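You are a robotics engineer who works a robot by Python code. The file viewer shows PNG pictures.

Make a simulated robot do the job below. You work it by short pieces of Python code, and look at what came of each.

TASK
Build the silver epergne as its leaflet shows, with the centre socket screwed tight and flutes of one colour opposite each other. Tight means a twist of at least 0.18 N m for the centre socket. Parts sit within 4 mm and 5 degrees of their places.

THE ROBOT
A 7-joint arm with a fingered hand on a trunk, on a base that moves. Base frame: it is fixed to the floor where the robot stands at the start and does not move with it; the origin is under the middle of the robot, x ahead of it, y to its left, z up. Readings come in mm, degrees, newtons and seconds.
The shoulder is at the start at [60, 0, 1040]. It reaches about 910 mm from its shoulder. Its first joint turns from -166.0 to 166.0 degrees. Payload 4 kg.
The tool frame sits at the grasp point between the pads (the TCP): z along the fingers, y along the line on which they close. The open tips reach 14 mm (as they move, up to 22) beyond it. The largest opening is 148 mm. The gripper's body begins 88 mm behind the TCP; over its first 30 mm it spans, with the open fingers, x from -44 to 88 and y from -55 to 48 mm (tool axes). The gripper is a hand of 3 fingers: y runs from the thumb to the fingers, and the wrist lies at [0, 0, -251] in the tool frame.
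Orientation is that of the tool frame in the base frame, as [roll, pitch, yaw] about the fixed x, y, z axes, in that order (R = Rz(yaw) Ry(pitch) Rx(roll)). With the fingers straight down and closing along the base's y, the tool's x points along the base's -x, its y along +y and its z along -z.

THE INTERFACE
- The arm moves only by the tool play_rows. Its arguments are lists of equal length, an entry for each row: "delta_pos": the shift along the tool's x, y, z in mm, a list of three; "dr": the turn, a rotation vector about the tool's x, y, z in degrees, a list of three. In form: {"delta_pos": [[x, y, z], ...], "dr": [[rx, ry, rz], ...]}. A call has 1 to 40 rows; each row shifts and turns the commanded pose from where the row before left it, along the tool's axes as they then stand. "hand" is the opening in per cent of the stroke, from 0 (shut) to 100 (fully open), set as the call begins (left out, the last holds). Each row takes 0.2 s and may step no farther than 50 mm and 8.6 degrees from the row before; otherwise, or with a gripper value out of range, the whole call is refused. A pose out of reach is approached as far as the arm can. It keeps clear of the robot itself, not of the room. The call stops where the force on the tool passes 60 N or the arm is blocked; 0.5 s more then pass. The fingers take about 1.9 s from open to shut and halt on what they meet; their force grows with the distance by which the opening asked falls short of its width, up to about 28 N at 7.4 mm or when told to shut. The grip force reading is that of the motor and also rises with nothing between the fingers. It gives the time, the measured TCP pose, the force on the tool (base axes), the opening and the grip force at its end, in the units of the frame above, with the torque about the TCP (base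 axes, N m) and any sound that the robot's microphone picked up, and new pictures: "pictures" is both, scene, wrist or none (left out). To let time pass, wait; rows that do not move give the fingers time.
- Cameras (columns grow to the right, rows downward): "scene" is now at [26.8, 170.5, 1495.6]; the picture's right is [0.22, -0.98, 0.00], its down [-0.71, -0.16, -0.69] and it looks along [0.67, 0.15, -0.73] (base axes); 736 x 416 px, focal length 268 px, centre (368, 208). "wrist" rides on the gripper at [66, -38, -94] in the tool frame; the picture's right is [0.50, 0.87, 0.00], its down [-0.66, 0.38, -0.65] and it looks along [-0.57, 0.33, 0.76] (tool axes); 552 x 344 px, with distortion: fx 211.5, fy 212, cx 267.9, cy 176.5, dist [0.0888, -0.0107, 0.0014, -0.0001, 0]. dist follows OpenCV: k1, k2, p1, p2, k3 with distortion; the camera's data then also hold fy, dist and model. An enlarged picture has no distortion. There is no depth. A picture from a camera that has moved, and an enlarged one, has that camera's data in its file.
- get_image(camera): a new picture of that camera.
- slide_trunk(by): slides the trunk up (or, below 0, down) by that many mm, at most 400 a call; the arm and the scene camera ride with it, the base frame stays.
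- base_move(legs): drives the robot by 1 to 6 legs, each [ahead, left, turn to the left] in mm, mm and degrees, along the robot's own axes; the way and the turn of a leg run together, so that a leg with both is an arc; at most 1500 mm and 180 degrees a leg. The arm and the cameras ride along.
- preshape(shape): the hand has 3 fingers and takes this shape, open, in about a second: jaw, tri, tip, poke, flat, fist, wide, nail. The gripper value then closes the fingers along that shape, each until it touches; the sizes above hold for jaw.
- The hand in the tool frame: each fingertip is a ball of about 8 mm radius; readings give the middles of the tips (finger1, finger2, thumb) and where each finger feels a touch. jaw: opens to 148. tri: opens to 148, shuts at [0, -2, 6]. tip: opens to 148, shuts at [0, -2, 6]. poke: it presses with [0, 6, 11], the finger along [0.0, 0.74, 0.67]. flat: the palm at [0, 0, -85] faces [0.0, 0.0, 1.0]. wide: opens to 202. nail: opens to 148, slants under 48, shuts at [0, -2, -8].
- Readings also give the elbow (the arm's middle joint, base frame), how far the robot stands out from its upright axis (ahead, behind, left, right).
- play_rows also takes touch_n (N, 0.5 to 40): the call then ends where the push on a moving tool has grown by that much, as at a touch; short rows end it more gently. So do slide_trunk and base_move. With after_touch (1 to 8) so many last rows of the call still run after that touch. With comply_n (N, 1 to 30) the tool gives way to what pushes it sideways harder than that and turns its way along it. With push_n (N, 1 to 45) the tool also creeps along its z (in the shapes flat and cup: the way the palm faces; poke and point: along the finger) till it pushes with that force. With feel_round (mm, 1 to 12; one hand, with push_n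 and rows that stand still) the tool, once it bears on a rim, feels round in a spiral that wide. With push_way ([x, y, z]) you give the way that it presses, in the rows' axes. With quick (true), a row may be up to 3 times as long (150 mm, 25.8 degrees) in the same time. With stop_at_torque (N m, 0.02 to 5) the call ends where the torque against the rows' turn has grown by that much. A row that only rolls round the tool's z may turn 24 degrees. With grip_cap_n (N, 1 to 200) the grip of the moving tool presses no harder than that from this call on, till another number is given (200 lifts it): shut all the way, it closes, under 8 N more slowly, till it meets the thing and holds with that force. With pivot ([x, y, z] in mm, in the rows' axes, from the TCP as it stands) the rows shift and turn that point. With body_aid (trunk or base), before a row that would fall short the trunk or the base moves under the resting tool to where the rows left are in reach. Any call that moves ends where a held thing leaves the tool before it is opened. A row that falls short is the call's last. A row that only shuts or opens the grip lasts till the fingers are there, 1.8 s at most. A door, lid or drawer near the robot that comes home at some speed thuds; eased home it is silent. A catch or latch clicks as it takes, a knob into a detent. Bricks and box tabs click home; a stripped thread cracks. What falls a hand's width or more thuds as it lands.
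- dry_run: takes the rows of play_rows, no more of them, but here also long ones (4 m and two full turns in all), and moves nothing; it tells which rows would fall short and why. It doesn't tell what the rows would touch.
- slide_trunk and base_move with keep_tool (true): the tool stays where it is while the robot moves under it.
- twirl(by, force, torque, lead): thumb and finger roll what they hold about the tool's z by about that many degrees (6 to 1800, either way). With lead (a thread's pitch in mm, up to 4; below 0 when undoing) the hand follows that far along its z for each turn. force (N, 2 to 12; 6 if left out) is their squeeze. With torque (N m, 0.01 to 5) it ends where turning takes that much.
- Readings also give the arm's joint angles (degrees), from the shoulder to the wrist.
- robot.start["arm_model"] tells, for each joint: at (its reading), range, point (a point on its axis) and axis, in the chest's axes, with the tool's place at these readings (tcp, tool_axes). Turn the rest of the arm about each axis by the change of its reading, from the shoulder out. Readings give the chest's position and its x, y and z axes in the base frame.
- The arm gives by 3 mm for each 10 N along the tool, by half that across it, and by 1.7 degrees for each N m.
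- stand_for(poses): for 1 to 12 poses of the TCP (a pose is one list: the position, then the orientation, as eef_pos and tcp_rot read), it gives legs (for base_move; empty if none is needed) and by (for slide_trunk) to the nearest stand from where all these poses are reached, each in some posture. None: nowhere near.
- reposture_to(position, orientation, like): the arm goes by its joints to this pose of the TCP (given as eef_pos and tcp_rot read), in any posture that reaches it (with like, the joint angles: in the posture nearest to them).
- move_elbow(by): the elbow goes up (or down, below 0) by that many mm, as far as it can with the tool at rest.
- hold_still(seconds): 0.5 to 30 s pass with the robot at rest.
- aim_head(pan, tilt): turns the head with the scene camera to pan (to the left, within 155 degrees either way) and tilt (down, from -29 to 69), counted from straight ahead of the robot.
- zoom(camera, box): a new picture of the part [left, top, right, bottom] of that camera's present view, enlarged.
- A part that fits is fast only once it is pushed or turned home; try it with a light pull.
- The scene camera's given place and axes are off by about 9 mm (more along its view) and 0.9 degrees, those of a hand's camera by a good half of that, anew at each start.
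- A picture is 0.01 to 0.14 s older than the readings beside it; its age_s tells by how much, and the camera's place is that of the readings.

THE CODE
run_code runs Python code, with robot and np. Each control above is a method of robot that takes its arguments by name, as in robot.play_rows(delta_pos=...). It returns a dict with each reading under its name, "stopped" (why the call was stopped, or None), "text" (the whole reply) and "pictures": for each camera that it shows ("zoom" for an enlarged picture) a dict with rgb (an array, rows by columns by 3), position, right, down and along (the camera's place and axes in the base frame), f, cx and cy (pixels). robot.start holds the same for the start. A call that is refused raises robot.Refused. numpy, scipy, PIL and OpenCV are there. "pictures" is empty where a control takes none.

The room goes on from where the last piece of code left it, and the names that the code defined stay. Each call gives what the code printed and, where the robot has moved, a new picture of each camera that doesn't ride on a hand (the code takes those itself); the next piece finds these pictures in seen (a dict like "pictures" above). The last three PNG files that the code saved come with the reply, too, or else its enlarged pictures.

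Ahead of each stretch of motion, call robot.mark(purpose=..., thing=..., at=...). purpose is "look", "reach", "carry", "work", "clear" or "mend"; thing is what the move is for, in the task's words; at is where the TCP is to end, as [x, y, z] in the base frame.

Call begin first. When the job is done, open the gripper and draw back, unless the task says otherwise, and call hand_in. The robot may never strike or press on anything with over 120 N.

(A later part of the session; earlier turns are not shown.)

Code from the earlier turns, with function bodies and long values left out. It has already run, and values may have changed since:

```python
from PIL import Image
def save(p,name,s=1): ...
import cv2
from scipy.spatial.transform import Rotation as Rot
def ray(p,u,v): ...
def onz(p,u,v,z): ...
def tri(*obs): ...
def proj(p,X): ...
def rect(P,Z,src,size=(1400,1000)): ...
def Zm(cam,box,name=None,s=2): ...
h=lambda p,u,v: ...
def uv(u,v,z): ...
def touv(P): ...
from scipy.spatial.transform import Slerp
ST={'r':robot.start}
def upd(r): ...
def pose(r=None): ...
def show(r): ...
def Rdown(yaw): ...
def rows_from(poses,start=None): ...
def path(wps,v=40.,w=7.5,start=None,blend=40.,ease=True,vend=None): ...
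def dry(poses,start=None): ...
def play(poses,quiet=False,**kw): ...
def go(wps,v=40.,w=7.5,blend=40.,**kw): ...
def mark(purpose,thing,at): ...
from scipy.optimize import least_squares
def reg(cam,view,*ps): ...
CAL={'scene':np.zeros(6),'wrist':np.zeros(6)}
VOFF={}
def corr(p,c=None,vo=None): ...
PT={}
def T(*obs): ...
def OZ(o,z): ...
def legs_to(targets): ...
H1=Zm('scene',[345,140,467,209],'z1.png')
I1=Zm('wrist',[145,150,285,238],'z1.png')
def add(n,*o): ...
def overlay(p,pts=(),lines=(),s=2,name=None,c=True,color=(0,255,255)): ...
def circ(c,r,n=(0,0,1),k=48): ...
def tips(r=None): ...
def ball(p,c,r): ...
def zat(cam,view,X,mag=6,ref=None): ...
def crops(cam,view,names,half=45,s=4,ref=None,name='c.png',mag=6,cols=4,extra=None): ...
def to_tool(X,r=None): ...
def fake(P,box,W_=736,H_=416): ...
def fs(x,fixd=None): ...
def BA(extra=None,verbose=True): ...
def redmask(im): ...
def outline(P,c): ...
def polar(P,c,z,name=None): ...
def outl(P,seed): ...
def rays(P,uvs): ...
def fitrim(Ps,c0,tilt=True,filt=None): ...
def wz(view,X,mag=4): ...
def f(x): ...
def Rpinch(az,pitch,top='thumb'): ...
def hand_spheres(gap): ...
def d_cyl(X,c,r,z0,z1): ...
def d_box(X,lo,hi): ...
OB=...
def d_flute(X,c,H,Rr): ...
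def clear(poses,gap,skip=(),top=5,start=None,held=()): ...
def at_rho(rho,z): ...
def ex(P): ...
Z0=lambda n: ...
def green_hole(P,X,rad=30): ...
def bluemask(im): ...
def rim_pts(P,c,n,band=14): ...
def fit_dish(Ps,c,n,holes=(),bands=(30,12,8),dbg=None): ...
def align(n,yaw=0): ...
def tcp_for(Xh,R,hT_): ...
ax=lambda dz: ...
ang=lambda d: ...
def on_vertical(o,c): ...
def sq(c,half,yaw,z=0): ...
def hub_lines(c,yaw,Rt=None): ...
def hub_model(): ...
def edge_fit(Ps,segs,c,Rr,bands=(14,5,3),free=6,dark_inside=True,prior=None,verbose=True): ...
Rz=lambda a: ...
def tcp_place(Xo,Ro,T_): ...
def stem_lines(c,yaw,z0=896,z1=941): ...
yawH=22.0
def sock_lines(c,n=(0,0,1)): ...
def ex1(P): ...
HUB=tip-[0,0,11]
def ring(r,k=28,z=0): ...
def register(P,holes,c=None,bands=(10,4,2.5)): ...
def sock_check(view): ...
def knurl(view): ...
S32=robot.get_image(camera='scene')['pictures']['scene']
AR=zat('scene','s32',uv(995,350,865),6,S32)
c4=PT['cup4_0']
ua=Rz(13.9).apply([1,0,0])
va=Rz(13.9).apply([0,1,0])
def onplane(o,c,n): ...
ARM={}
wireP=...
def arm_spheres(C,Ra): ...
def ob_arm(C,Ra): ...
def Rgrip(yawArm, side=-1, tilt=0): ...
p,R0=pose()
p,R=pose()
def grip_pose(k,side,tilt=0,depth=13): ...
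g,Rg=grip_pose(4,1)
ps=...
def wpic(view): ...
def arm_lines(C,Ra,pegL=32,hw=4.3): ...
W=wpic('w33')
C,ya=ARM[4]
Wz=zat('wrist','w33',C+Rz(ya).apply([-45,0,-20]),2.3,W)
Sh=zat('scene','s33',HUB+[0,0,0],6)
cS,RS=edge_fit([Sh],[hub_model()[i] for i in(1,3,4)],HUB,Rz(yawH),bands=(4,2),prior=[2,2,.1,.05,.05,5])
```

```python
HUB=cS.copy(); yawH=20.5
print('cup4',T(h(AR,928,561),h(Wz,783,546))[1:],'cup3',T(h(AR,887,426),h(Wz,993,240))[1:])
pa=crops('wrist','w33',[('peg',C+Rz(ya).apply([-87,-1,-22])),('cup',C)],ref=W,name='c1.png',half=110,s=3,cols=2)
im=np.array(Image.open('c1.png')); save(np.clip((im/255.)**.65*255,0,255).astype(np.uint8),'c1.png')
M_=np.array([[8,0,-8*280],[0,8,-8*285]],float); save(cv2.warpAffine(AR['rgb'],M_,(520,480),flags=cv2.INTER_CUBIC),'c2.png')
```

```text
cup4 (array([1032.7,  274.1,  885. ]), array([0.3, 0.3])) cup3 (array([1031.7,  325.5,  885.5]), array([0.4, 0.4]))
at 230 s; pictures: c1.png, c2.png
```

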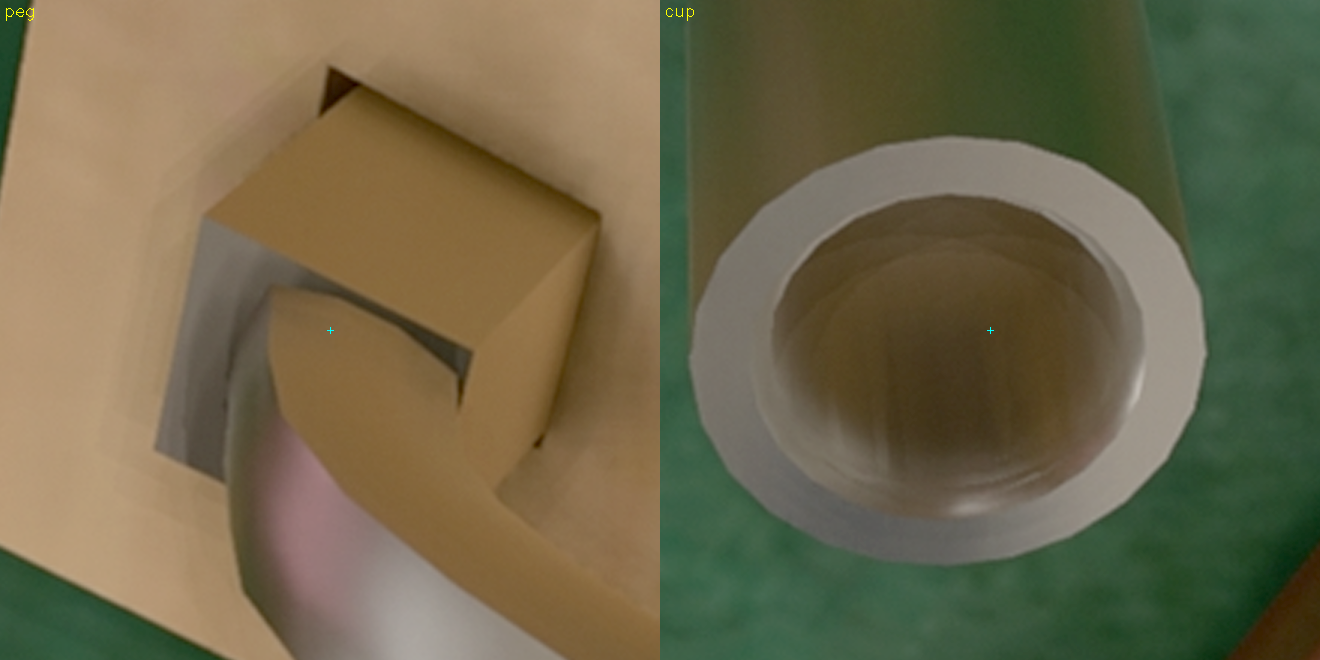

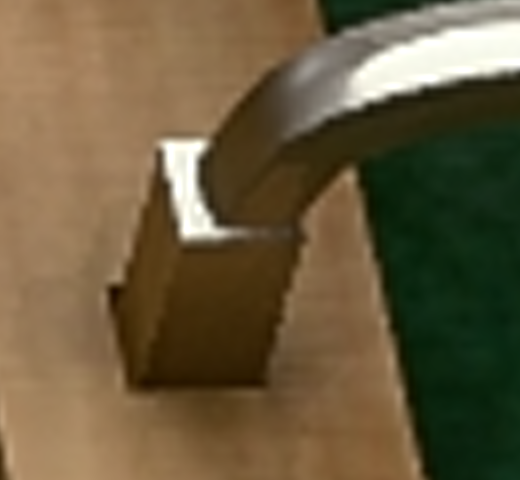

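```python
sp=lambda x,y:(AR,280+x/8+.5,285+y/8+.5)
A_=T(sp(160,142),pa(205,217));B_=T(sp(183,238),pa(155,449));Hh=T(sp(107,287),pa(329,66)); print(A_[1:],B_[1:],Hh[1:])
zt_=(A_[0][2]+B_[0][2])/2
print('top',[touv(OZ(pa(*v),zt_)) for v in[(205,217),(155,449),(472,352)]],'rack level',[touv(OZ(pa(*v),Hh[0][2])) for v in[(329,66),(358,86),(600,214),(541,446)]])
C4=T(h(AR,928,561),pa(948,356))[0]; print(touv(C4),'dia',np.linalg.norm(OZ(pa(689,356),C4[2])-OZ(pa(1207,356),C4[2])),np.linalg.norm(OZ(pa(752,356),C4[2])-OZ(pa(1147,356),C4[2])))
dC=C4-ARM[4][0]
for k in ARM: ARM[k]=(ARM[k][0]+dC,ARM[k][1])
g,Rg=grip_pose(4,1)
r=go([(g+[0,0,15],Rg),(g,Rg)],v=12,blend=8,quiet=True)
r=upd(robot.play_rows(**Z0(3),hand=0,grip_cap_n=18)); show(r)
W=wpic('w34'); C,ya=ARM[4]
Wz=zat('wrist','w34',C+Rz(ya).apply([-45,0,-20]),1.9,W); overlay(Wz,[C],arm_lines(C,Rz(ya)),name='z1.png')
```

```text
(array([942.9, 276.9, 865.9]), array([0.6, 0.6])) (array([943. , 268.1, 866. ]), array([0.4, 0.4])) (array([940.8, 276.7, 849.6]), array([0.4, 0.4]))
top [array([943.4, 276.7, 865.9]), array([943.4, 267.9, 865.9]), array([952.2, 277. , 865.9])] rack level [array([941.2, 276.6, 849.6]), array([942.3, 276.5, 849.6]), array([951.1, 276.7, 849.6]), array([951.2, 267. , 849.6])]
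[1032.7  274.1  884.9] dia 20.576635924736138 15.69076148677496
t 233.2 stop None pos [944.5 500.9 875. ] uv [1033.   275.6  875. ] rot [-180.0, 0.0, 103.6] F [-1.1, 0.7, -0.7] M [-0.01, 0.06, -0.03] gap 16.7 gf 18.1
    mean force: [-0.28, 0.22, 0.12]
    fingertips: [[11.9, 7.1, 5.4], [-14.8, 8.6, 4.8], [-0.4, -15.1, 4.6]]
    touch: [[6.8, 4.9, 4.8], [-8.8, 6.1, 4.8], [-1.3, -9.8, 5.1]]
    joint angles: [2.4, 55.4, -20.7, 77.3, 22.2, 51.3, 61.9]
    joints allow a turn about the tool's z of: [130.0, -280.0]
    stops so far: 1
at 233 s; pictures: scene, z1.png
```

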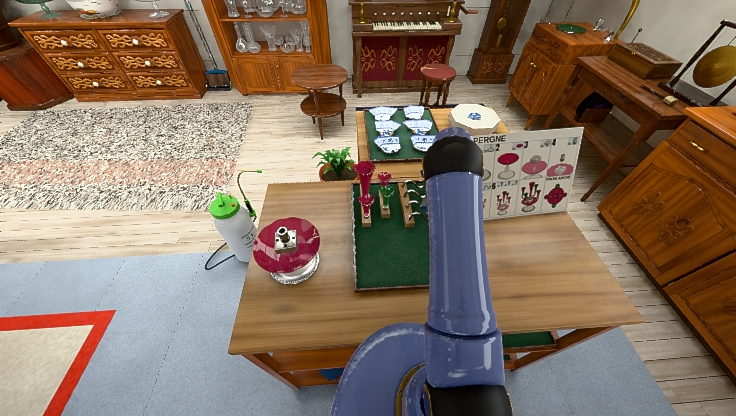

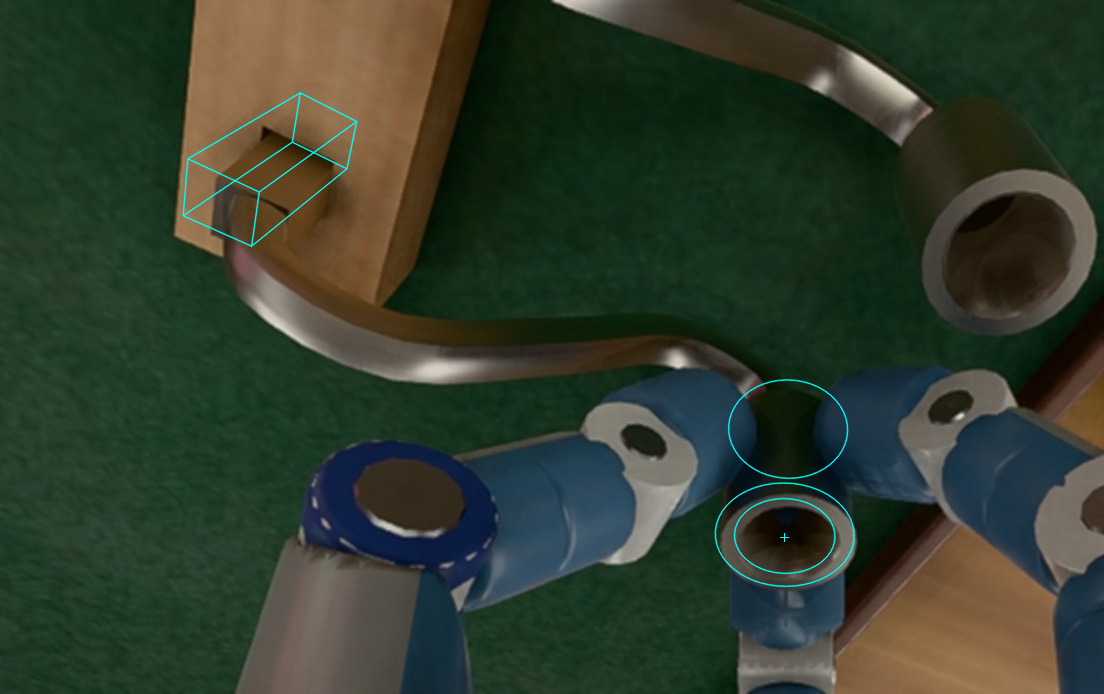

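```python
p,R=pose(); ua=Rz(ya).apply([1,0,0]); up=np.array([0,0,1.])+.05*ua
hole=lambda i:HUB+Rz(yawH+90*i).apply([22,0,0])
mark('carry','arm',hole(2)+Rz(yawH+180).apply([83.5,0,36]))
r=play([(p+up*z,R) for z in(2,6,11,16,21,26,31)],touch_n=6)
W=wpic('w35'); p,R=pose()
Ra=Rz(ya)*Rot.from_euler('y',3.8,degrees=True); Cc=p+R.apply([-1,0,-9])
def arm_lines(C,Ra,pegL=36,hw=4.42):
    G=np.array([-83.5,0,-24.6]); a=sq(G,hw,0); b=sq(G,hw,0,-pegL)
    L=[circ([0,0,0],10.3),circ([0,0,0],7.8),circ([0,0,-28],10.3),a,b]+[np.array([a[i],b[i]]) for i in range(4)]
    return [C+Ra.apply(l) for l in L]
Wz=zat('wrist','w35',Cc+Ra.apply([-45,0,-25]),1.9,W); overlay(Wz,[Cc],arm_lines(Cc,Ra),name='z1.png')
Wp=zat('wrist','w35',Cc+Ra.apply([-83.5,0,-42]),5,W); im=overlay(Wp); save(np.clip((im/255.)**.65*255,0,255).astype(np.uint8),'z2.png')
Sp=zat('scene','s35',Cc+Ra.apply([-83.5,0,-42]),6); im=overlay(Sp,s=4); save(im[500:1160,1100:1850],'z3.png')
```

```text
t 235.1 stop None pos [946.6 500.5 907.3] uv [1034.9  274.7  907.3] rot [179.9, 0.0, 103.6] F [-0.1, -1.0, -0.3] M [0.0, -0.04, 0.02] gap 17.1 gf 17.7
    fingertips: [[12.4, 5.7, 4.4], [-13.2, 7.9, 5.2], [-0.4, -15.1, 4.6]]
    touch: [[8.0, 3.6, 5.4], [-9.4, 5.8, 4.5], [-0.9, -9.6, 5.5]]
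    joint angles: [2.1, 52.2, -21.6, 77.3, 21.2, 54.3, 62.2]
    joints allow a turn about the tool's z of: [130.0, -280.0]
    stops so far: 1
at 235 s; pictures: scene, z1.png, z2.png, z3.png
```

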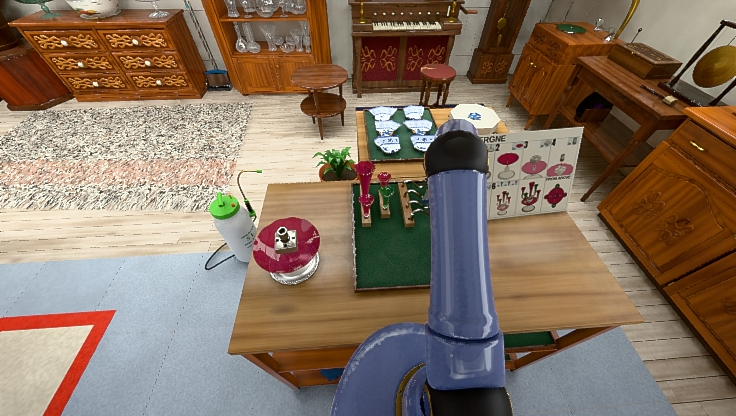

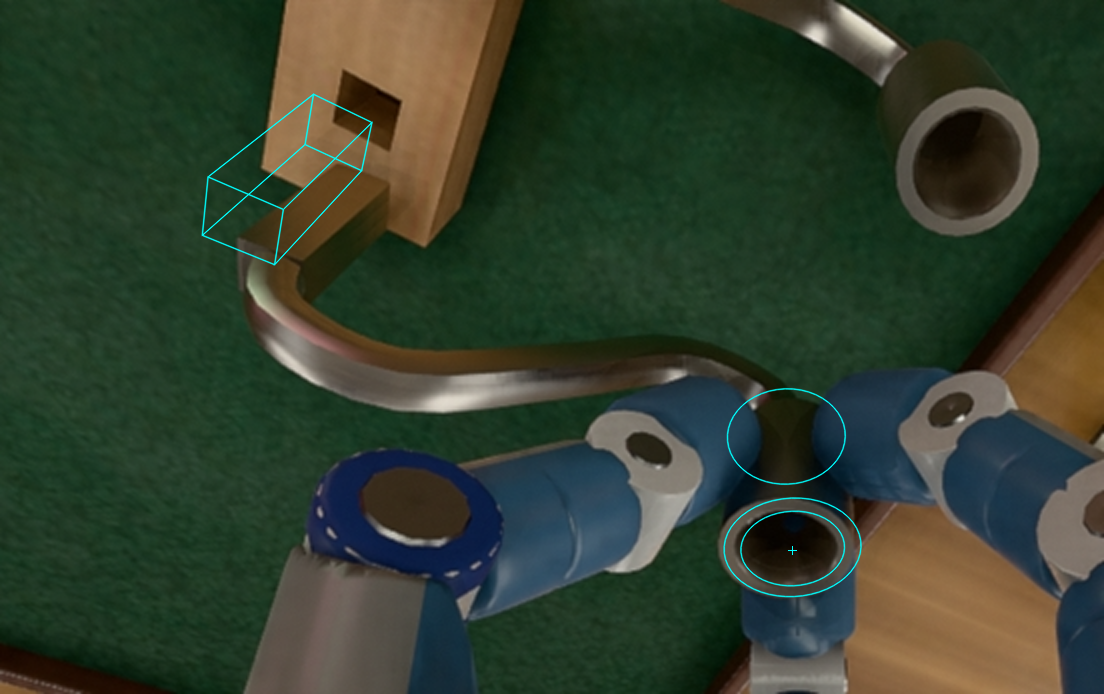

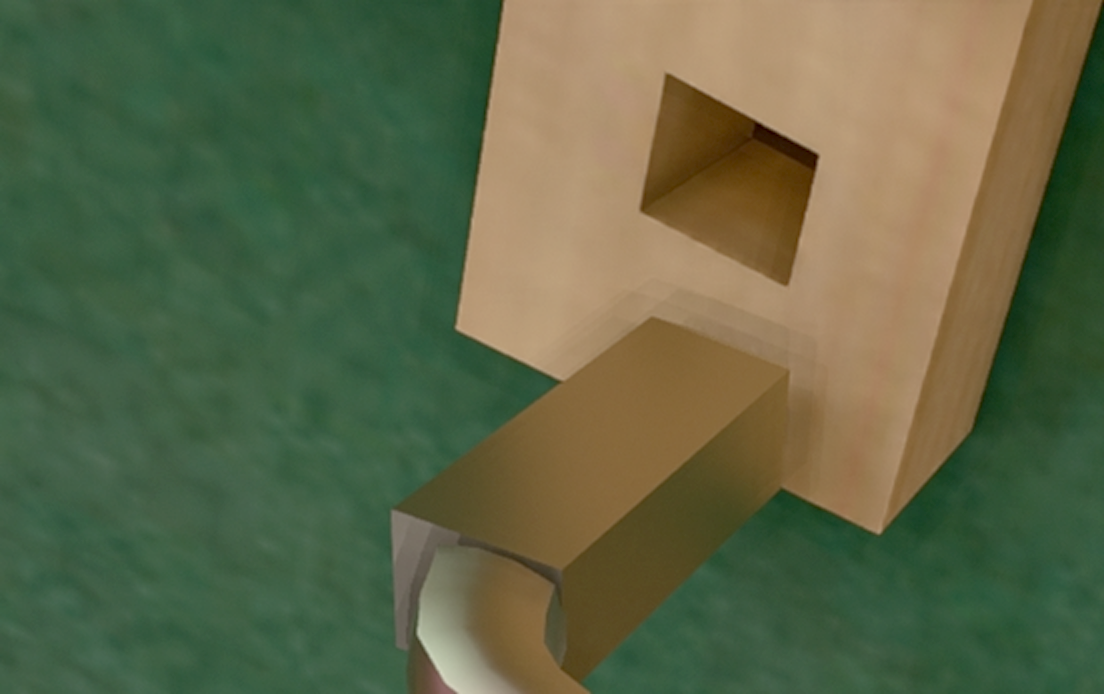

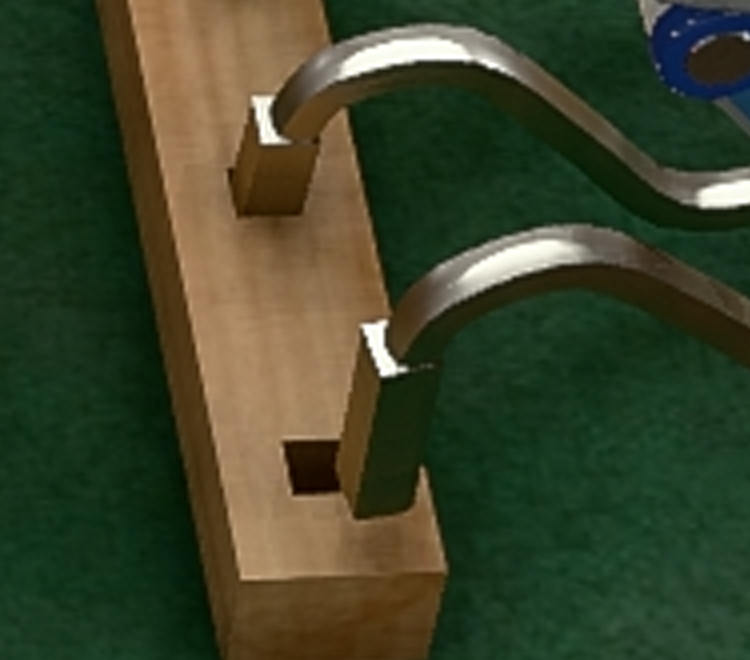

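```python
print(wireP, list(OB), ARM, CAL, Cc, Ra.as_euler('xyz',degrees=True))
print({k:v for k,v in ST['r'].items() if k not in('pictures',)})
im=overlay(W,lines=arm_lines(Cc,Ra,30),s=2,name='a.png')
overlay(Wp,lines=arm_lines(Cc,Ra,30),s=2,name='b.png')
im=overlay(Sp,lines=arm_lines(Cc,Ra,30),s=2,name='c.png')
```

```text
[[-87.5 -50. ]
 [-87.5 -35. ]
 [-87.5 -20. ]
 [-83.  -10. ]
 [-74.   -3.5]
 [-63.   -3. ]
 [-50.  -12. ]
 [-42.  -21. ]
 [-34.  -31. ]
 [-22.  -39.5]
 [-12.  -39.5]
 [ -4.  -34. ]] ['table', 'trayfloor', 'trayF', 'trayR', 'trayN', 'leaflet', 'sock', 'rackA', 'rack2', 'rack1', 'hub', 'plate', 'dish', 'foot', 'stem', 'fG1', 'fR1', 'fG2', 'fR2', 'fBig', 'arm1', 'arm2', 'arm3', 'arm4'] {1: (array([907.1, 652.1, 884.9]), np.float64(13.85414072965395)), 2: (array([919.7, 600.9, 884.9]), np.float64(13.942668534789496)), 3: (array([932.1, 549.9, 884.9]), np.float64(14.026885919958806)), 4: (array([944.5, 499.4, 884.9]), np.float64(13.89307521764596))} {'scene': array([ 5.3, -3.4, 11.8,  0.5, -0.1, -0.9]), 'wrist': array([  2.6,  -0.8, -12.8,  -0.2,   0.2,  -0. ])} [946.8 499.5 916.3] [ 0.   3.8 13.9]
{'stopped': None, 'text': "time: 235.1\neef_pos: [946.6, 500.5, 907.3]\ntcp_rot: [179.9, 0.0, 103.6]\nwrist_force: [-0.1, -1.0, -0.3]\nmoment: [0.0, -0.04, 0.02]\nfinger_gap: 17.1\ngripper_force: 17.7\nshape: tip\nfingertips: [[12.4, 5.7, 4.4], [-13.2, 7.9, 5.2], [-0.4, -15.1, 4.6]]\ntouch: [[8.0, 3.6, 5.4], [-9.4, 5.8, 4.5], [-0.9, -9.6, 5.5]]\njoint angles: [2.1, 52.2, -21.6, 77.3, 21.2, 54.3, 62.2]\nelbow: [893.4, 225.2, 1319.9]\njoints allow a turn about the tool's z of: [130.0, -280.0]\ntrunk travel left (down, up): [-574.0, 16.0]\nrobot x, y, heading: [957.3, -117.8, 104.3]\nstands out: [697.0, 331.0, 328.0, 312.0]\nchest position: [954.6, -118.4, 1138.5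]\nchest axes: [[-0.2462, 0.9692, -0.0002], [-0.9692, -0.2462, 0.0], [0.0, 0.0002, 1.0]]\nhead pan, tilt: [-5.0, 50.0]\nstops so far: 1", 'time': 235.1, 'eef_pos': [946.6, 500.5, 907.3], 'tcp_rot': [179.9, 0.0, 103.6], 'wrist_force': [-0.1, -1.0, -0.3], 'moment': [0.0, -0.04, 0.02], 'finger_gap': 17.1, 'gripper_force': 17.7, 'shape': 'tip', 'fingertips': [[12.4, 5.7, 4.4], [-13.2, 7.9, 5.2], [-0.4, -15.1, 4.6]], 'touch': [[8.0, 3.6, 5.4], [-9.4, 5.8, 4.5], [-0.9, -9.6, 5.5]], 'joint angles': [2.1, 52.2, -21.6, 77.3, 21.2, 54.3, 62.2], 'elbow': [893.4, 225.2, 1319.9], "joints allow a turn about the tool's z of": [130.0, -280.0], 'trunk travel left (down, up)': [-574.0, 16.0], 'robot x, y, heading': [957.3, -117.8, 104.3], 'stands out': [697.0, 331.0, 328.0, 312.0], 'chest position': [954.6, -118.4, 1138.5], 'chest axes': [[-0.2462, 0.9692, -0.0002], [-0.9692, -0.2462, 0.0], [0.0, 0.0002, 1.0]], 'head pan, tilt': [-5.0, 50.0], 'stops so far': 1}
at 235 s; pictures: a.png, b.png, c.png
```

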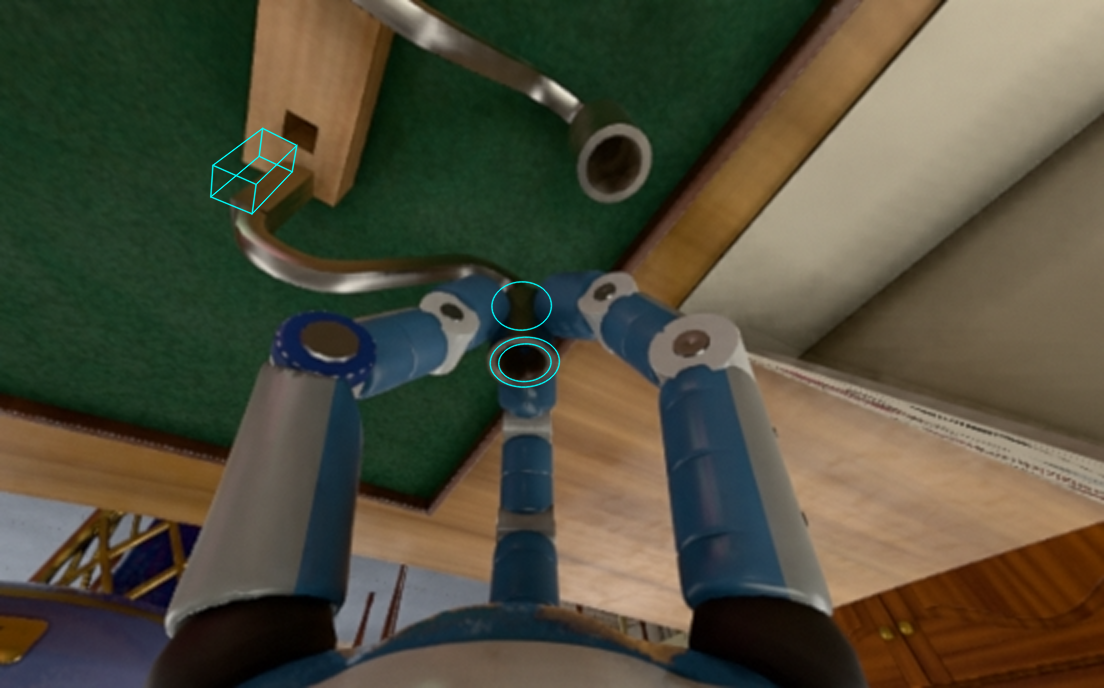

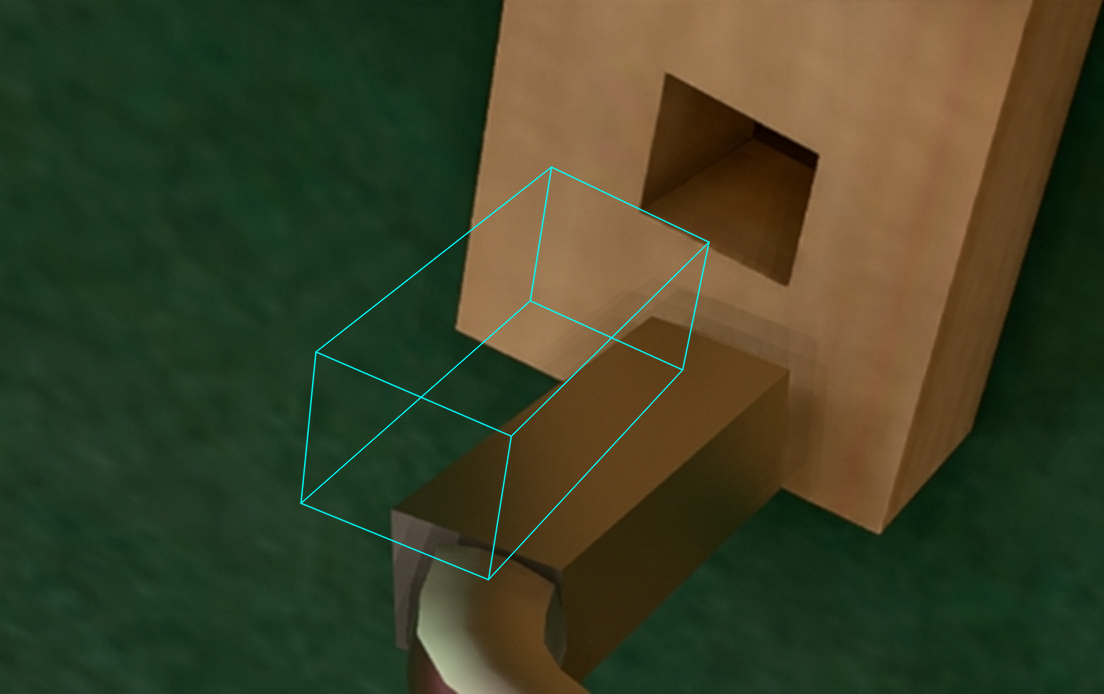

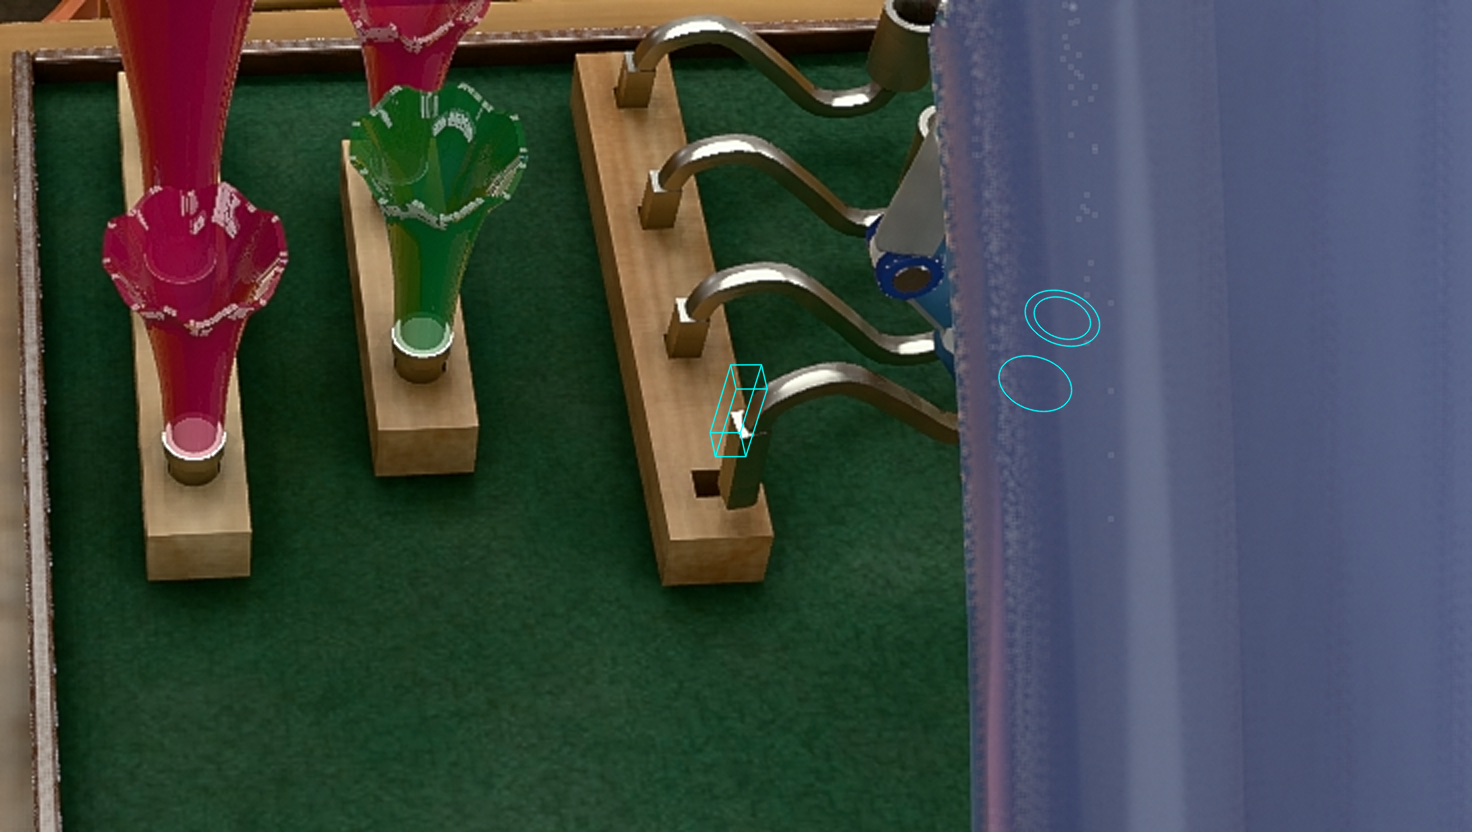

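```python
G0=np.array([-83.5,0,-24.6]); hw=4.42
def pc(a,b,L=0): return G0+np.array([a*hw,b*hw,-L])
s4=lambda x,y:(Sp,(x+1100)/4,(y+500)/4)
def fit_arm(obs,C0,R0,L0=30,Lsd=3,extra=None,prior=None):
    # obs: (pic,u,v,sig,fn(L)->model point)
    def f(x):
        R=Rot.from_rotvec(x[3:6],degrees=True)*R0; out=[]
        for p,u,v,sig,m in obs:
            out+=list((proj(corr(p),C0+x[:3]+R.apply(m(x[6])))[0]-[u,v])/sig)
        out.append((x[6]-L0)/Lsd)
        out+=list(x[:6]/np.array(prior if prior is not None else [10,10,10,20,20,20]))
        return np.array(out)
    s=least_squares(f,np.r_[np.zeros(6),L0],loss='soft_l1',f_scale=2); x=s.x
    sd=np.sqrt(np.diag(np.linalg.inv(s.jac.T@s.jac)))
    C=C0+x[:3];R=Rot.from_rotvec(x[3:6],degrees=True)*R0
    print('C',C.round(1),'uv',touv(C).round(1),'rpy',R.as_euler('xyz',degrees=True).round(2),'L',x[6].round(1),'sd',sd.round(2)); print('res',s.fun[:-7].round(1))
    return C,R,x[6]
top=lambda a,b:(lambda L:pc(a,b)); low=lambda a,b:(lambda L:pc(a,b,L))
oW=[(*h(Wp,392,511),1.5,top(-1,1)),(*h(Wp,563,572),1.5,top(1,1)),(*h(Wp,397,647),1.5,top(-1,-1)),(*h(Wp,652,317),1.5,low(-1,1)),(*h(Wp,789,371),1.5,low(1,1)),(*h(Wp,782,487),3,low(1,-1)),(*h(Wz,787,552),3,lambda L:np.zeros(3))]
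oS=[(*s4(362,324),1.5,top(-1,1)),(*s4(383,376),1.5,top(-1,-1)),(*s4(440,366),1.5,top(1,-1)),(*s4(335,468),2,low(-1,1)),(*s4(355,517),2,low(-1,-1)),(*s4(415,510),2,low(1,-1))]
print(VOFF.get(Wp['view']),VOFF.get(Sp['view']),Wp['view'],Sp['view'])
Cw,Rw,Lw=fit_arm(oW,Cc,Ra); Cf,Rf,Lf=fit_arm(oW+oS,Cc,Ra)
overlay(Wp,lines=arm_lines(Cf,Rf,Lf),s=2,name='a.png'); overlay(Wz,lines=arm_lines(Cf,Rf,Lf),s=2,name='b.png')
im=overlay(Sp,lines=arm_lines(Cf,Rf,Lf),s=4); save(im[500:1160,1100:1850],'c.png',1)
```

```text
None None w35 s35
C [946.7 498.2 916.4] uv [1034.5  272.5  916.4] rpy [ 0.7 -0.8 21. ] L 32.5 sd [0.5 1.2 1.5 1.  0.4 0.7 1. ]
res [ 0.1 -0.1 -0.1 -0.3  0.2  0.3 -0.2  0.1  0.3 -0.2 -0.3  0.3 -0.2  0.3]
C [946.7 497.5 915.6] uv [1034.4  271.8  915.6] rpy [ 0.5 -0.6 20.6] L 32.9 sd [0.4 0.8 0.6 0.7 0.3 0.6 0.6]
res [ 0.1 -0.2 -0.3 -0.3 -0.2  0.  -0.2 -0.1 -0.  -0.3 -0.6  0.1 -0.6  0.2  2.4  0.7  2.   0.2  2.7  0.3  1.6  0.5  1.3  0.4  1.3  0.1]
at 235 s; pictures: a.png, b.png, c.png
```

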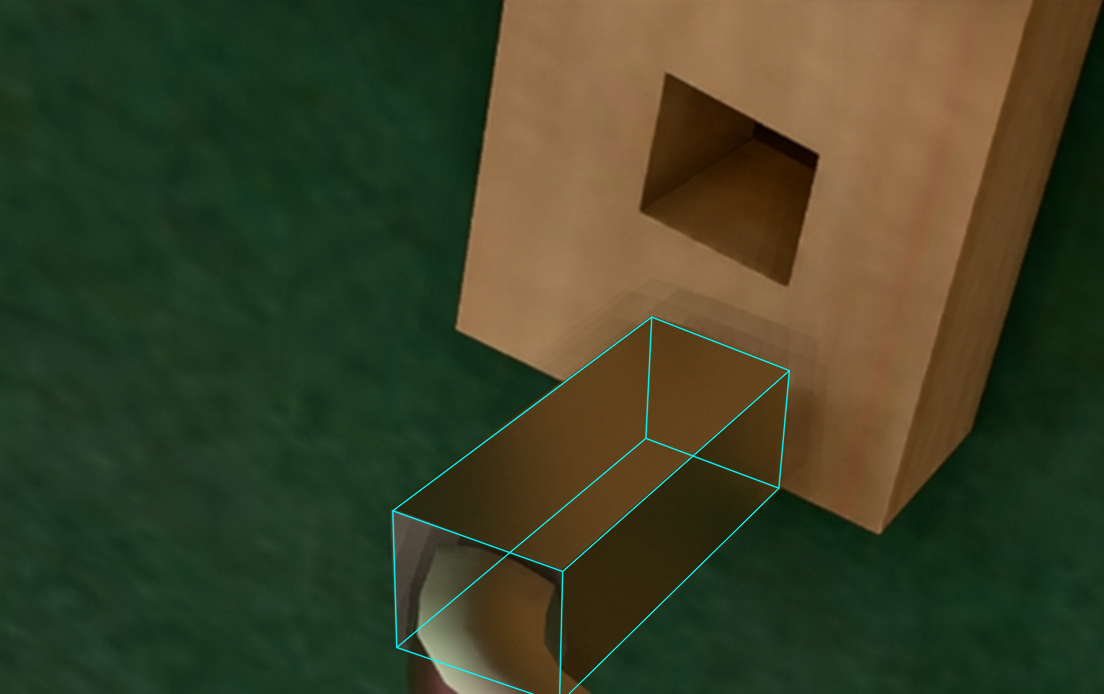

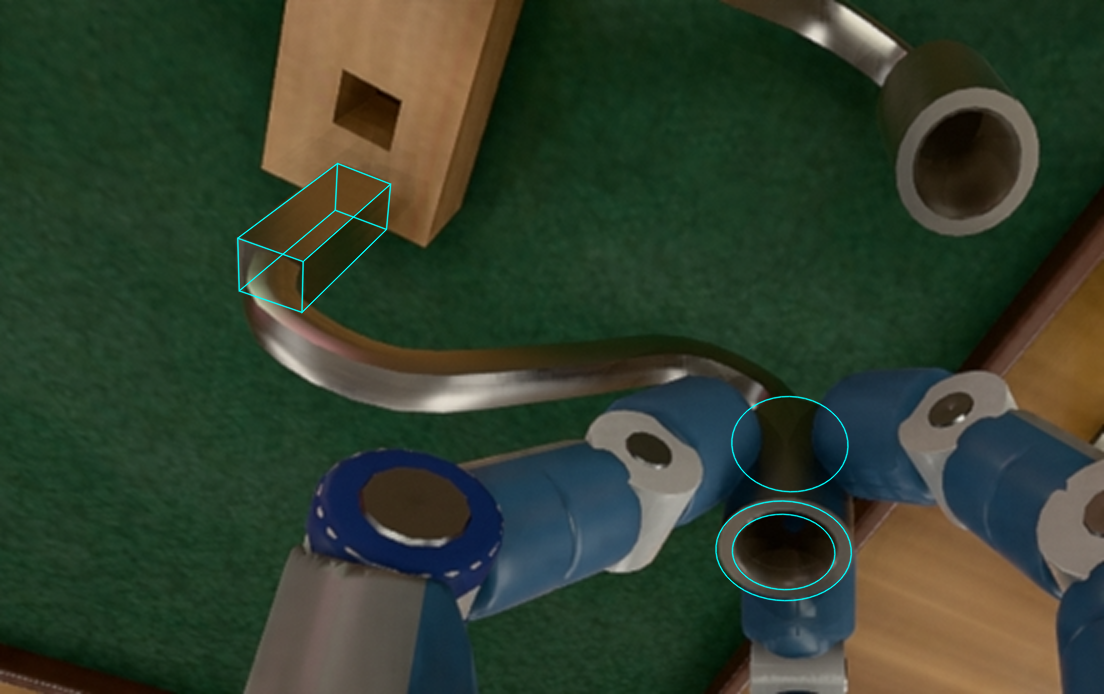

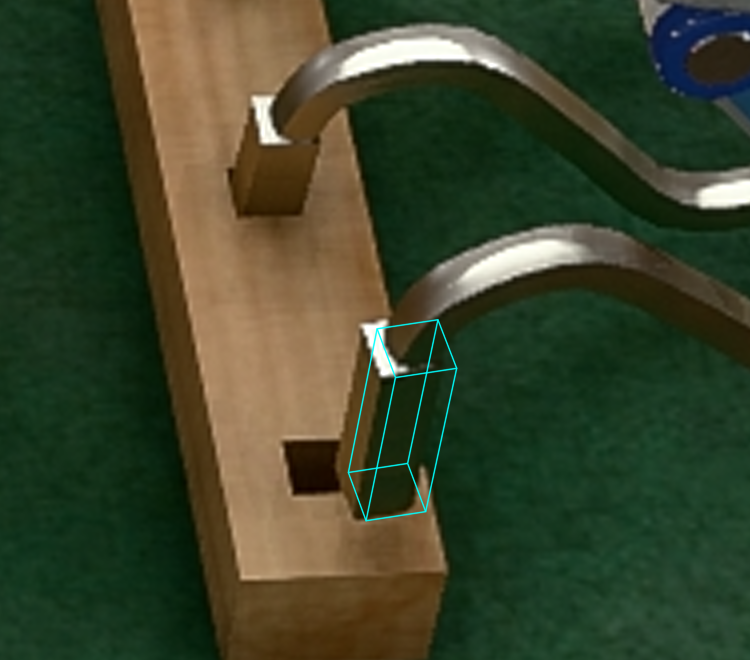

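```python
PEGL=32.7
def set_inhand(C,R):
    global AT
    p,Rt=pose(); AT=(Rt.inv().apply(C-p),Rt.inv()*R); print('in hand',AT[0].round(2))
def arm_now(pp=None):
    p,R=pp or pose(); return p+R.apply(AT[0]),R*AT[1]
def arm_target(i,dz,out=0):
    Ro=Rz(yawH+90*i); tip=hole(i)+[0,0,dz]+Ro.apply([out,0,0]); return tcp_place(tip-Ro.apply(pc(0,0,PEGL)),Ro,AT)
def held_arm():
    C,R=AT; S=[(C+R.apply([x,0,z]),4.5,'wire') for x,z in wireP[3:]]+[(C+R.apply(pc(0,0,L)),6.2,'peg') for L in(0,10,20,28)]
    return S
set_inhand((Cw+Cf)/2,Slerp([0,1],Rot.concatenate([Rw,Rf]))(.5))
pT,RT=arm_target(2,12,1.5); print(pT,touv(pT),RT.as_euler('xyz',degrees=True))
p0,R0=pose()
def Rmid(a,t): return Rz(a*t)*R0
wps=[(p0+[0,0,45]+uv(-5,-8,0)-uv(0,0,0),Rmid(180,.0)),(uv(930,215,1030),Rmid(180,.25)),(uv(700,140,1075),Rmid(180,.65)),(pT+[0,0,55],RT),(pT,RT)]
Pp=path(wps,v=42,w=8.0,blend=45); print(len(Pp)); print(dry(Pp)); OB.pop('arm4',None); clear(Pp,17,held=held_arm(),top=8)
for p,R in Pp[::2]:
    C,Rr=arm_now((p,R)); print(touv(p).round(0),touv(C+Rr.apply(pc(0,0,PEGL))).round(0))
```

```text
in hand [-2.5 -0.5 -8.7]
[ 414.1  221.1 1009.5] [ 453.3  122.3 1009.5] [-179.5    0.7  -76.7]
27
every row is in reach
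fingertips at the last pose, as now bent (base frame): [[412.0, 209.0, 1006.0], [404.0, 233.0, 1006.0], [429.0, 225.0, 1006.0]]
clear [((3.2, 'peg', 26), 'sock'), ((10.0, 'peg', 27), 'stem'), ((10.5, 'peg', 27), 'hub'), ((13.2, 'peg', 1), 'rackA'), ((23.1, 'palm', 1), 'leaflet'), ((29.7, 'f1', 1), 'arm3'), ((32.4, 'peg', 27), 'dish'), ((35.7, 'peg', 1), 'trayfloor')]
[1033.  272.  925.] [950. 258. 876.]
[1007.  255.  970.] [928. 227. 921.]
[972. 237. 998.] [903. 188. 948.]
[ 936.  219. 1024.] [883. 154. 974.]
[ 889.  202. 1038.] [856. 125. 988.]
[ 839.  185. 1048.] [828. 102. 998.]
[ 789.  169. 1058.] [ 801.   86. 1008.]
[ 739.  153. 1067.] [ 773.   76. 1018.]
[ 685.  140. 1074.] [ 739.   75. 1024.]
[ 624.  135. 1072.] [ 693.   87. 1022.]
[ 562.  130. 1069.] [ 642.  103. 1020.]
[ 500.  126. 1066.] [ 584.  121. 1018.]
[ 454.  122. 1044.] [537. 136. 995.]
[ 453.  122. 1009.] [536. 136. 961.]
at 235 s; pictures: scene
```

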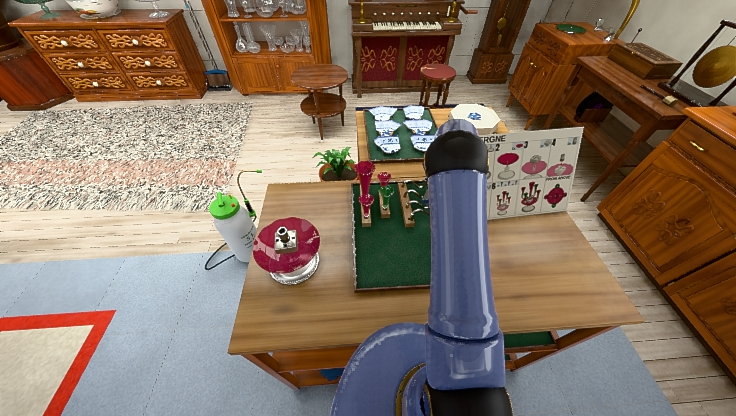

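```python
pT,RT=arm_target(2,16,4)
wps=[(p0+[0,0,45]+uv(-5,-8,0)-uv(0,0,0),Rmid(180,.0)),(uv(930,215,1030),Rmid(180,.25)),(uv(700,140,1075),Rmid(180,.65)),(pT+[0,0,55]+Rz(yawH+180).apply([3,0,0]),RT),(pT,RT)]
Pp=path(wps,v=42,w=8.0,blend=35); clear(Pp,17,held=held_arm(),top=4)
mark('carry','arm',arm_target(2,-16)[0])
r=play(Pp)
print(r['joint angles'],r['fingertips'])
Cc,Ra=arm_now()
W=wpic('w36'); tipX=Cc+Ra.apply(pc(0,0,PEGL))
Wz=zat('wrist','w36',(tipX+HUB)/2+[0,0,8],3,W); Sp=zat('scene','s36',tipX,6)
L_=arm_lines(Cc,Ra,PEGL)+hub_lines(HUB,yawH)
overlay(W,lines=L_,s=2,name='a.png'); overlay(Wz,lines=L_,s=2,name='b.png'); overlay(Sp,lines=L_,s=2,name='c.png')
```

```text
clear [((5.8, 'peg', 27), 'sock'), ((13.2, 'peg', 1), 'rackA'), ((14.2, 'peg', 27), 'stem'), ((14.5, 'peg', 27), 'hub')]
t 241.0 stop None pos [ 412.5  220.8 1015.2] uv [ 451.6  122.3 1015.2] rot [-179.9, 0.5, -76.7] F [0.5, -0.5, -0.3] M [0.0, -0.01, 0.01] gap 17.2 gf 18.1
    fingertips: [[11.4, 7.4, 5.1], [-14.2, 8.3, 5.2], [-0.3, -13.9, 5.1]]
    touch: [[6.7, 5.2, 4.7], [-10.7, 6.1, 5.2], [-0.9, -9.1, 4.6]]
    joint angles: [-38.6, 49.9, 18.9, 59.7, -15.6, 72.5, -33.2]
    joints allow a turn about the tool's z of: [230.0, -150.0]
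    stops so far: 1
[-38.6, 49.9, 18.9, 59.7, -15.6, 72.5, -33.2] [[11.4, 7.4, 5.1], [-14.2, 8.3, 5.2], [-0.3, -13.9, 5.1]]
at 241 s; pictures: scene, a.png, b.png, c.png
```

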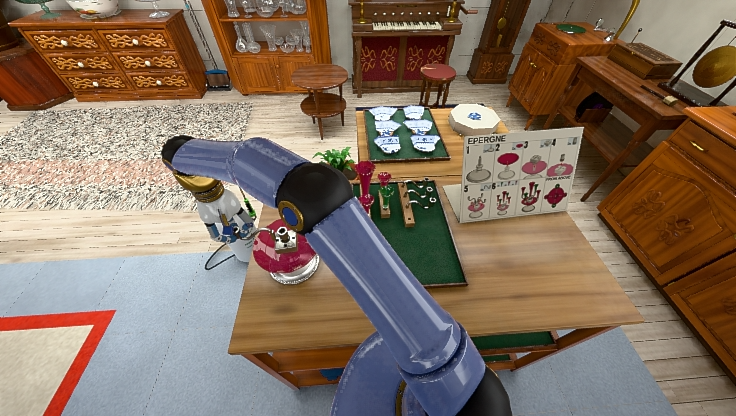

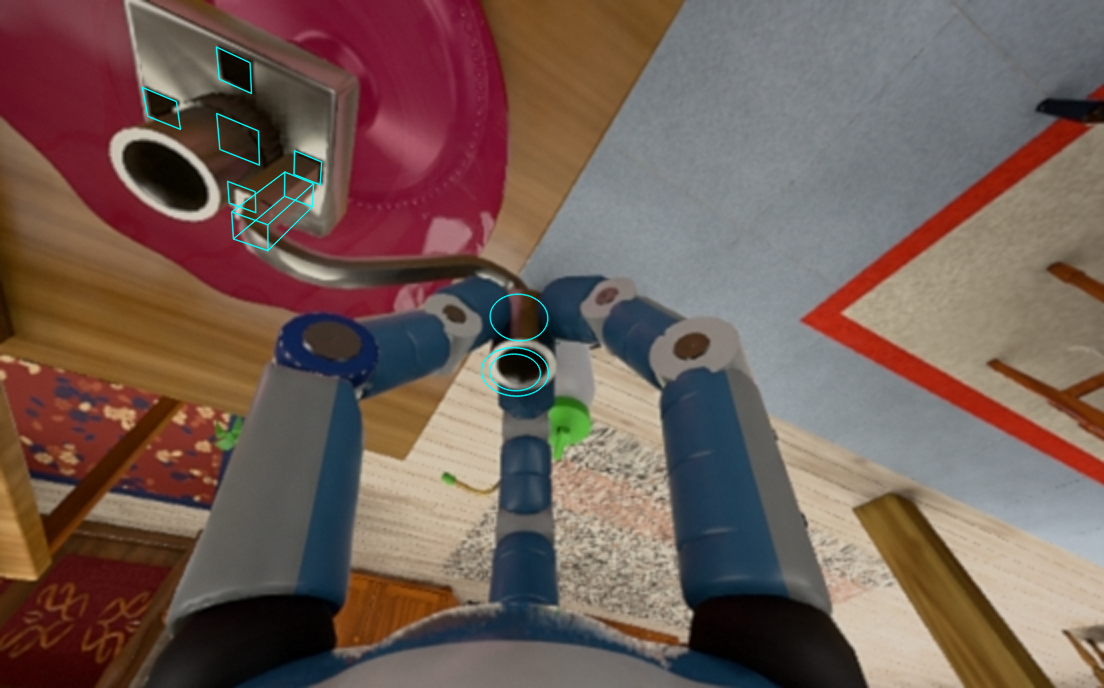

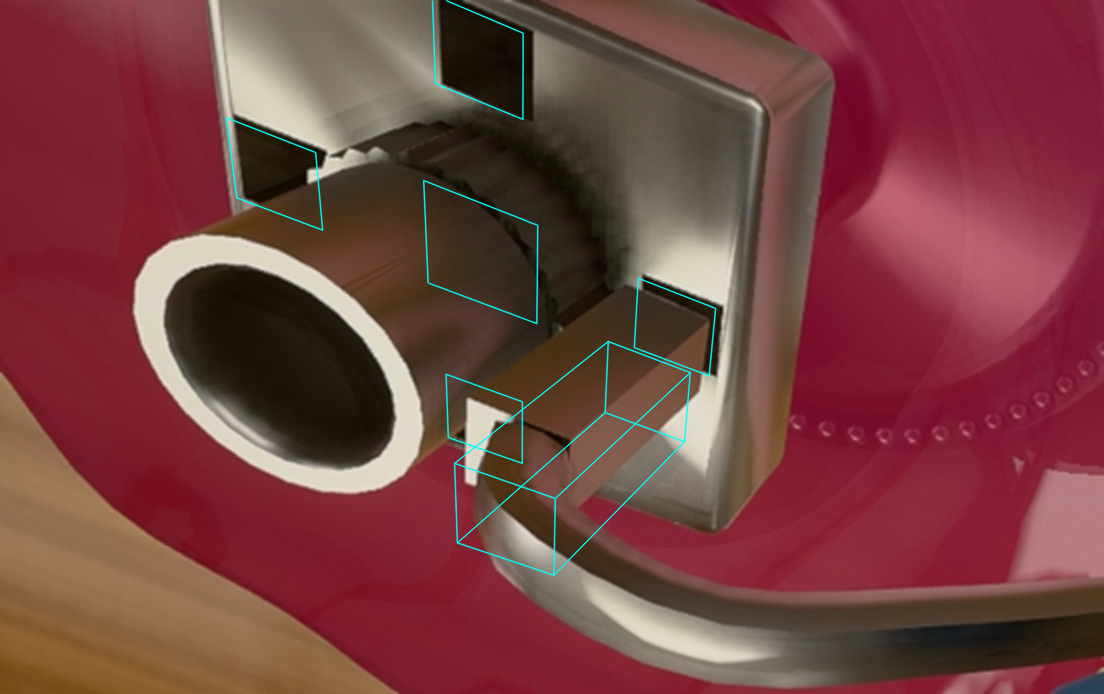

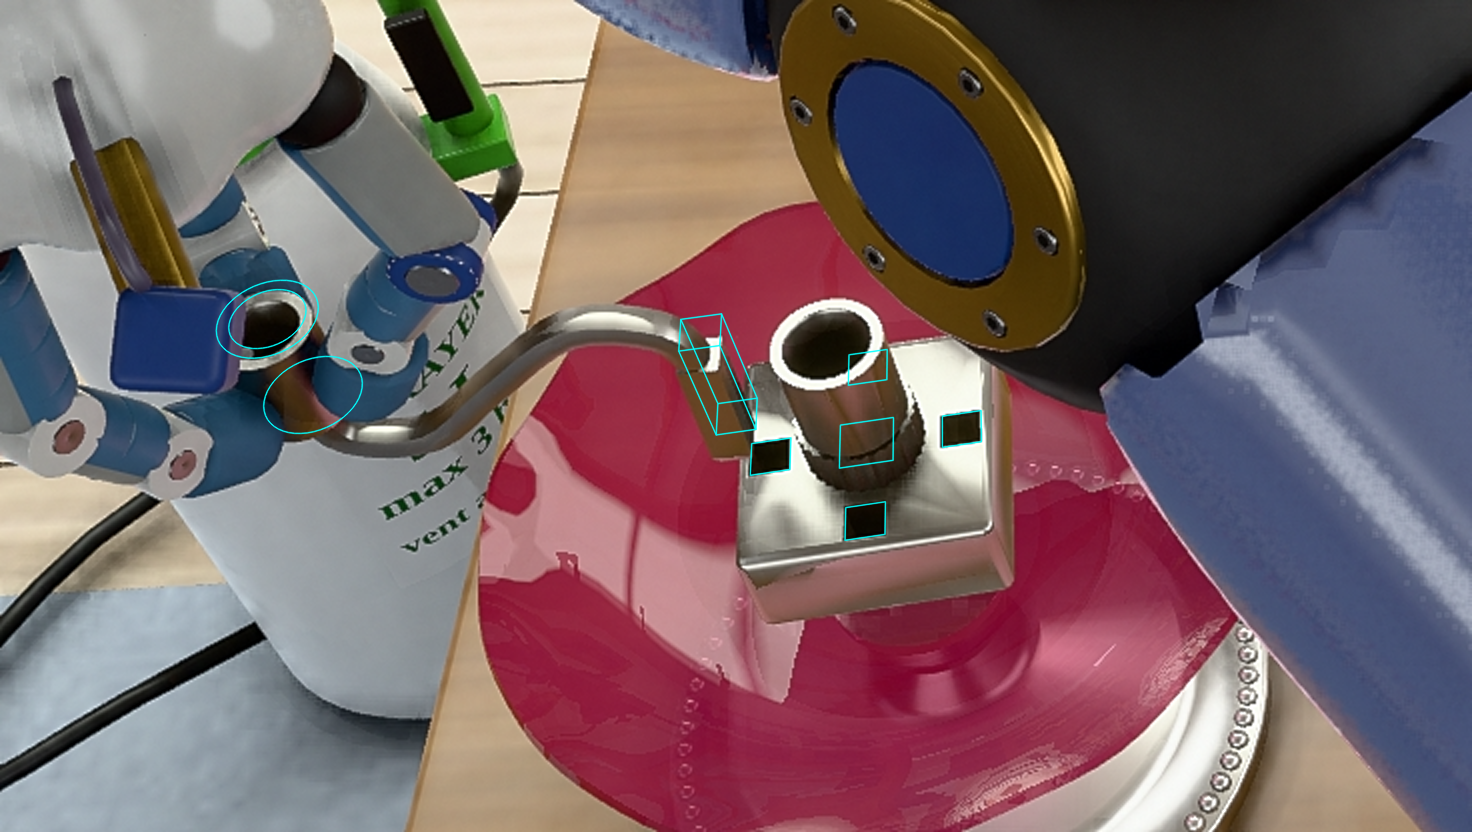

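```python
Wp=zat('wrist','w36',tipX+[0,-3,12],6,W)
Wc=zat('wrist','w36',Cc,6,W)
Wh=zat('wrist','w36',HUB+Rz(yawH).apply([-4,-6,0]),3,W)
register(Wh,[4,1])
save(Wp,'a.png',2); save(Wc,'b.png',2)
im=overlay(Sp,lines=[],s=6); save(im[840:1600,1800:2700],'c.png',1)
```

```text
w36 view offset uv [0.44, 0.5, 0.41]
at 241 s; pictures: a.png, b.png, c.png
```

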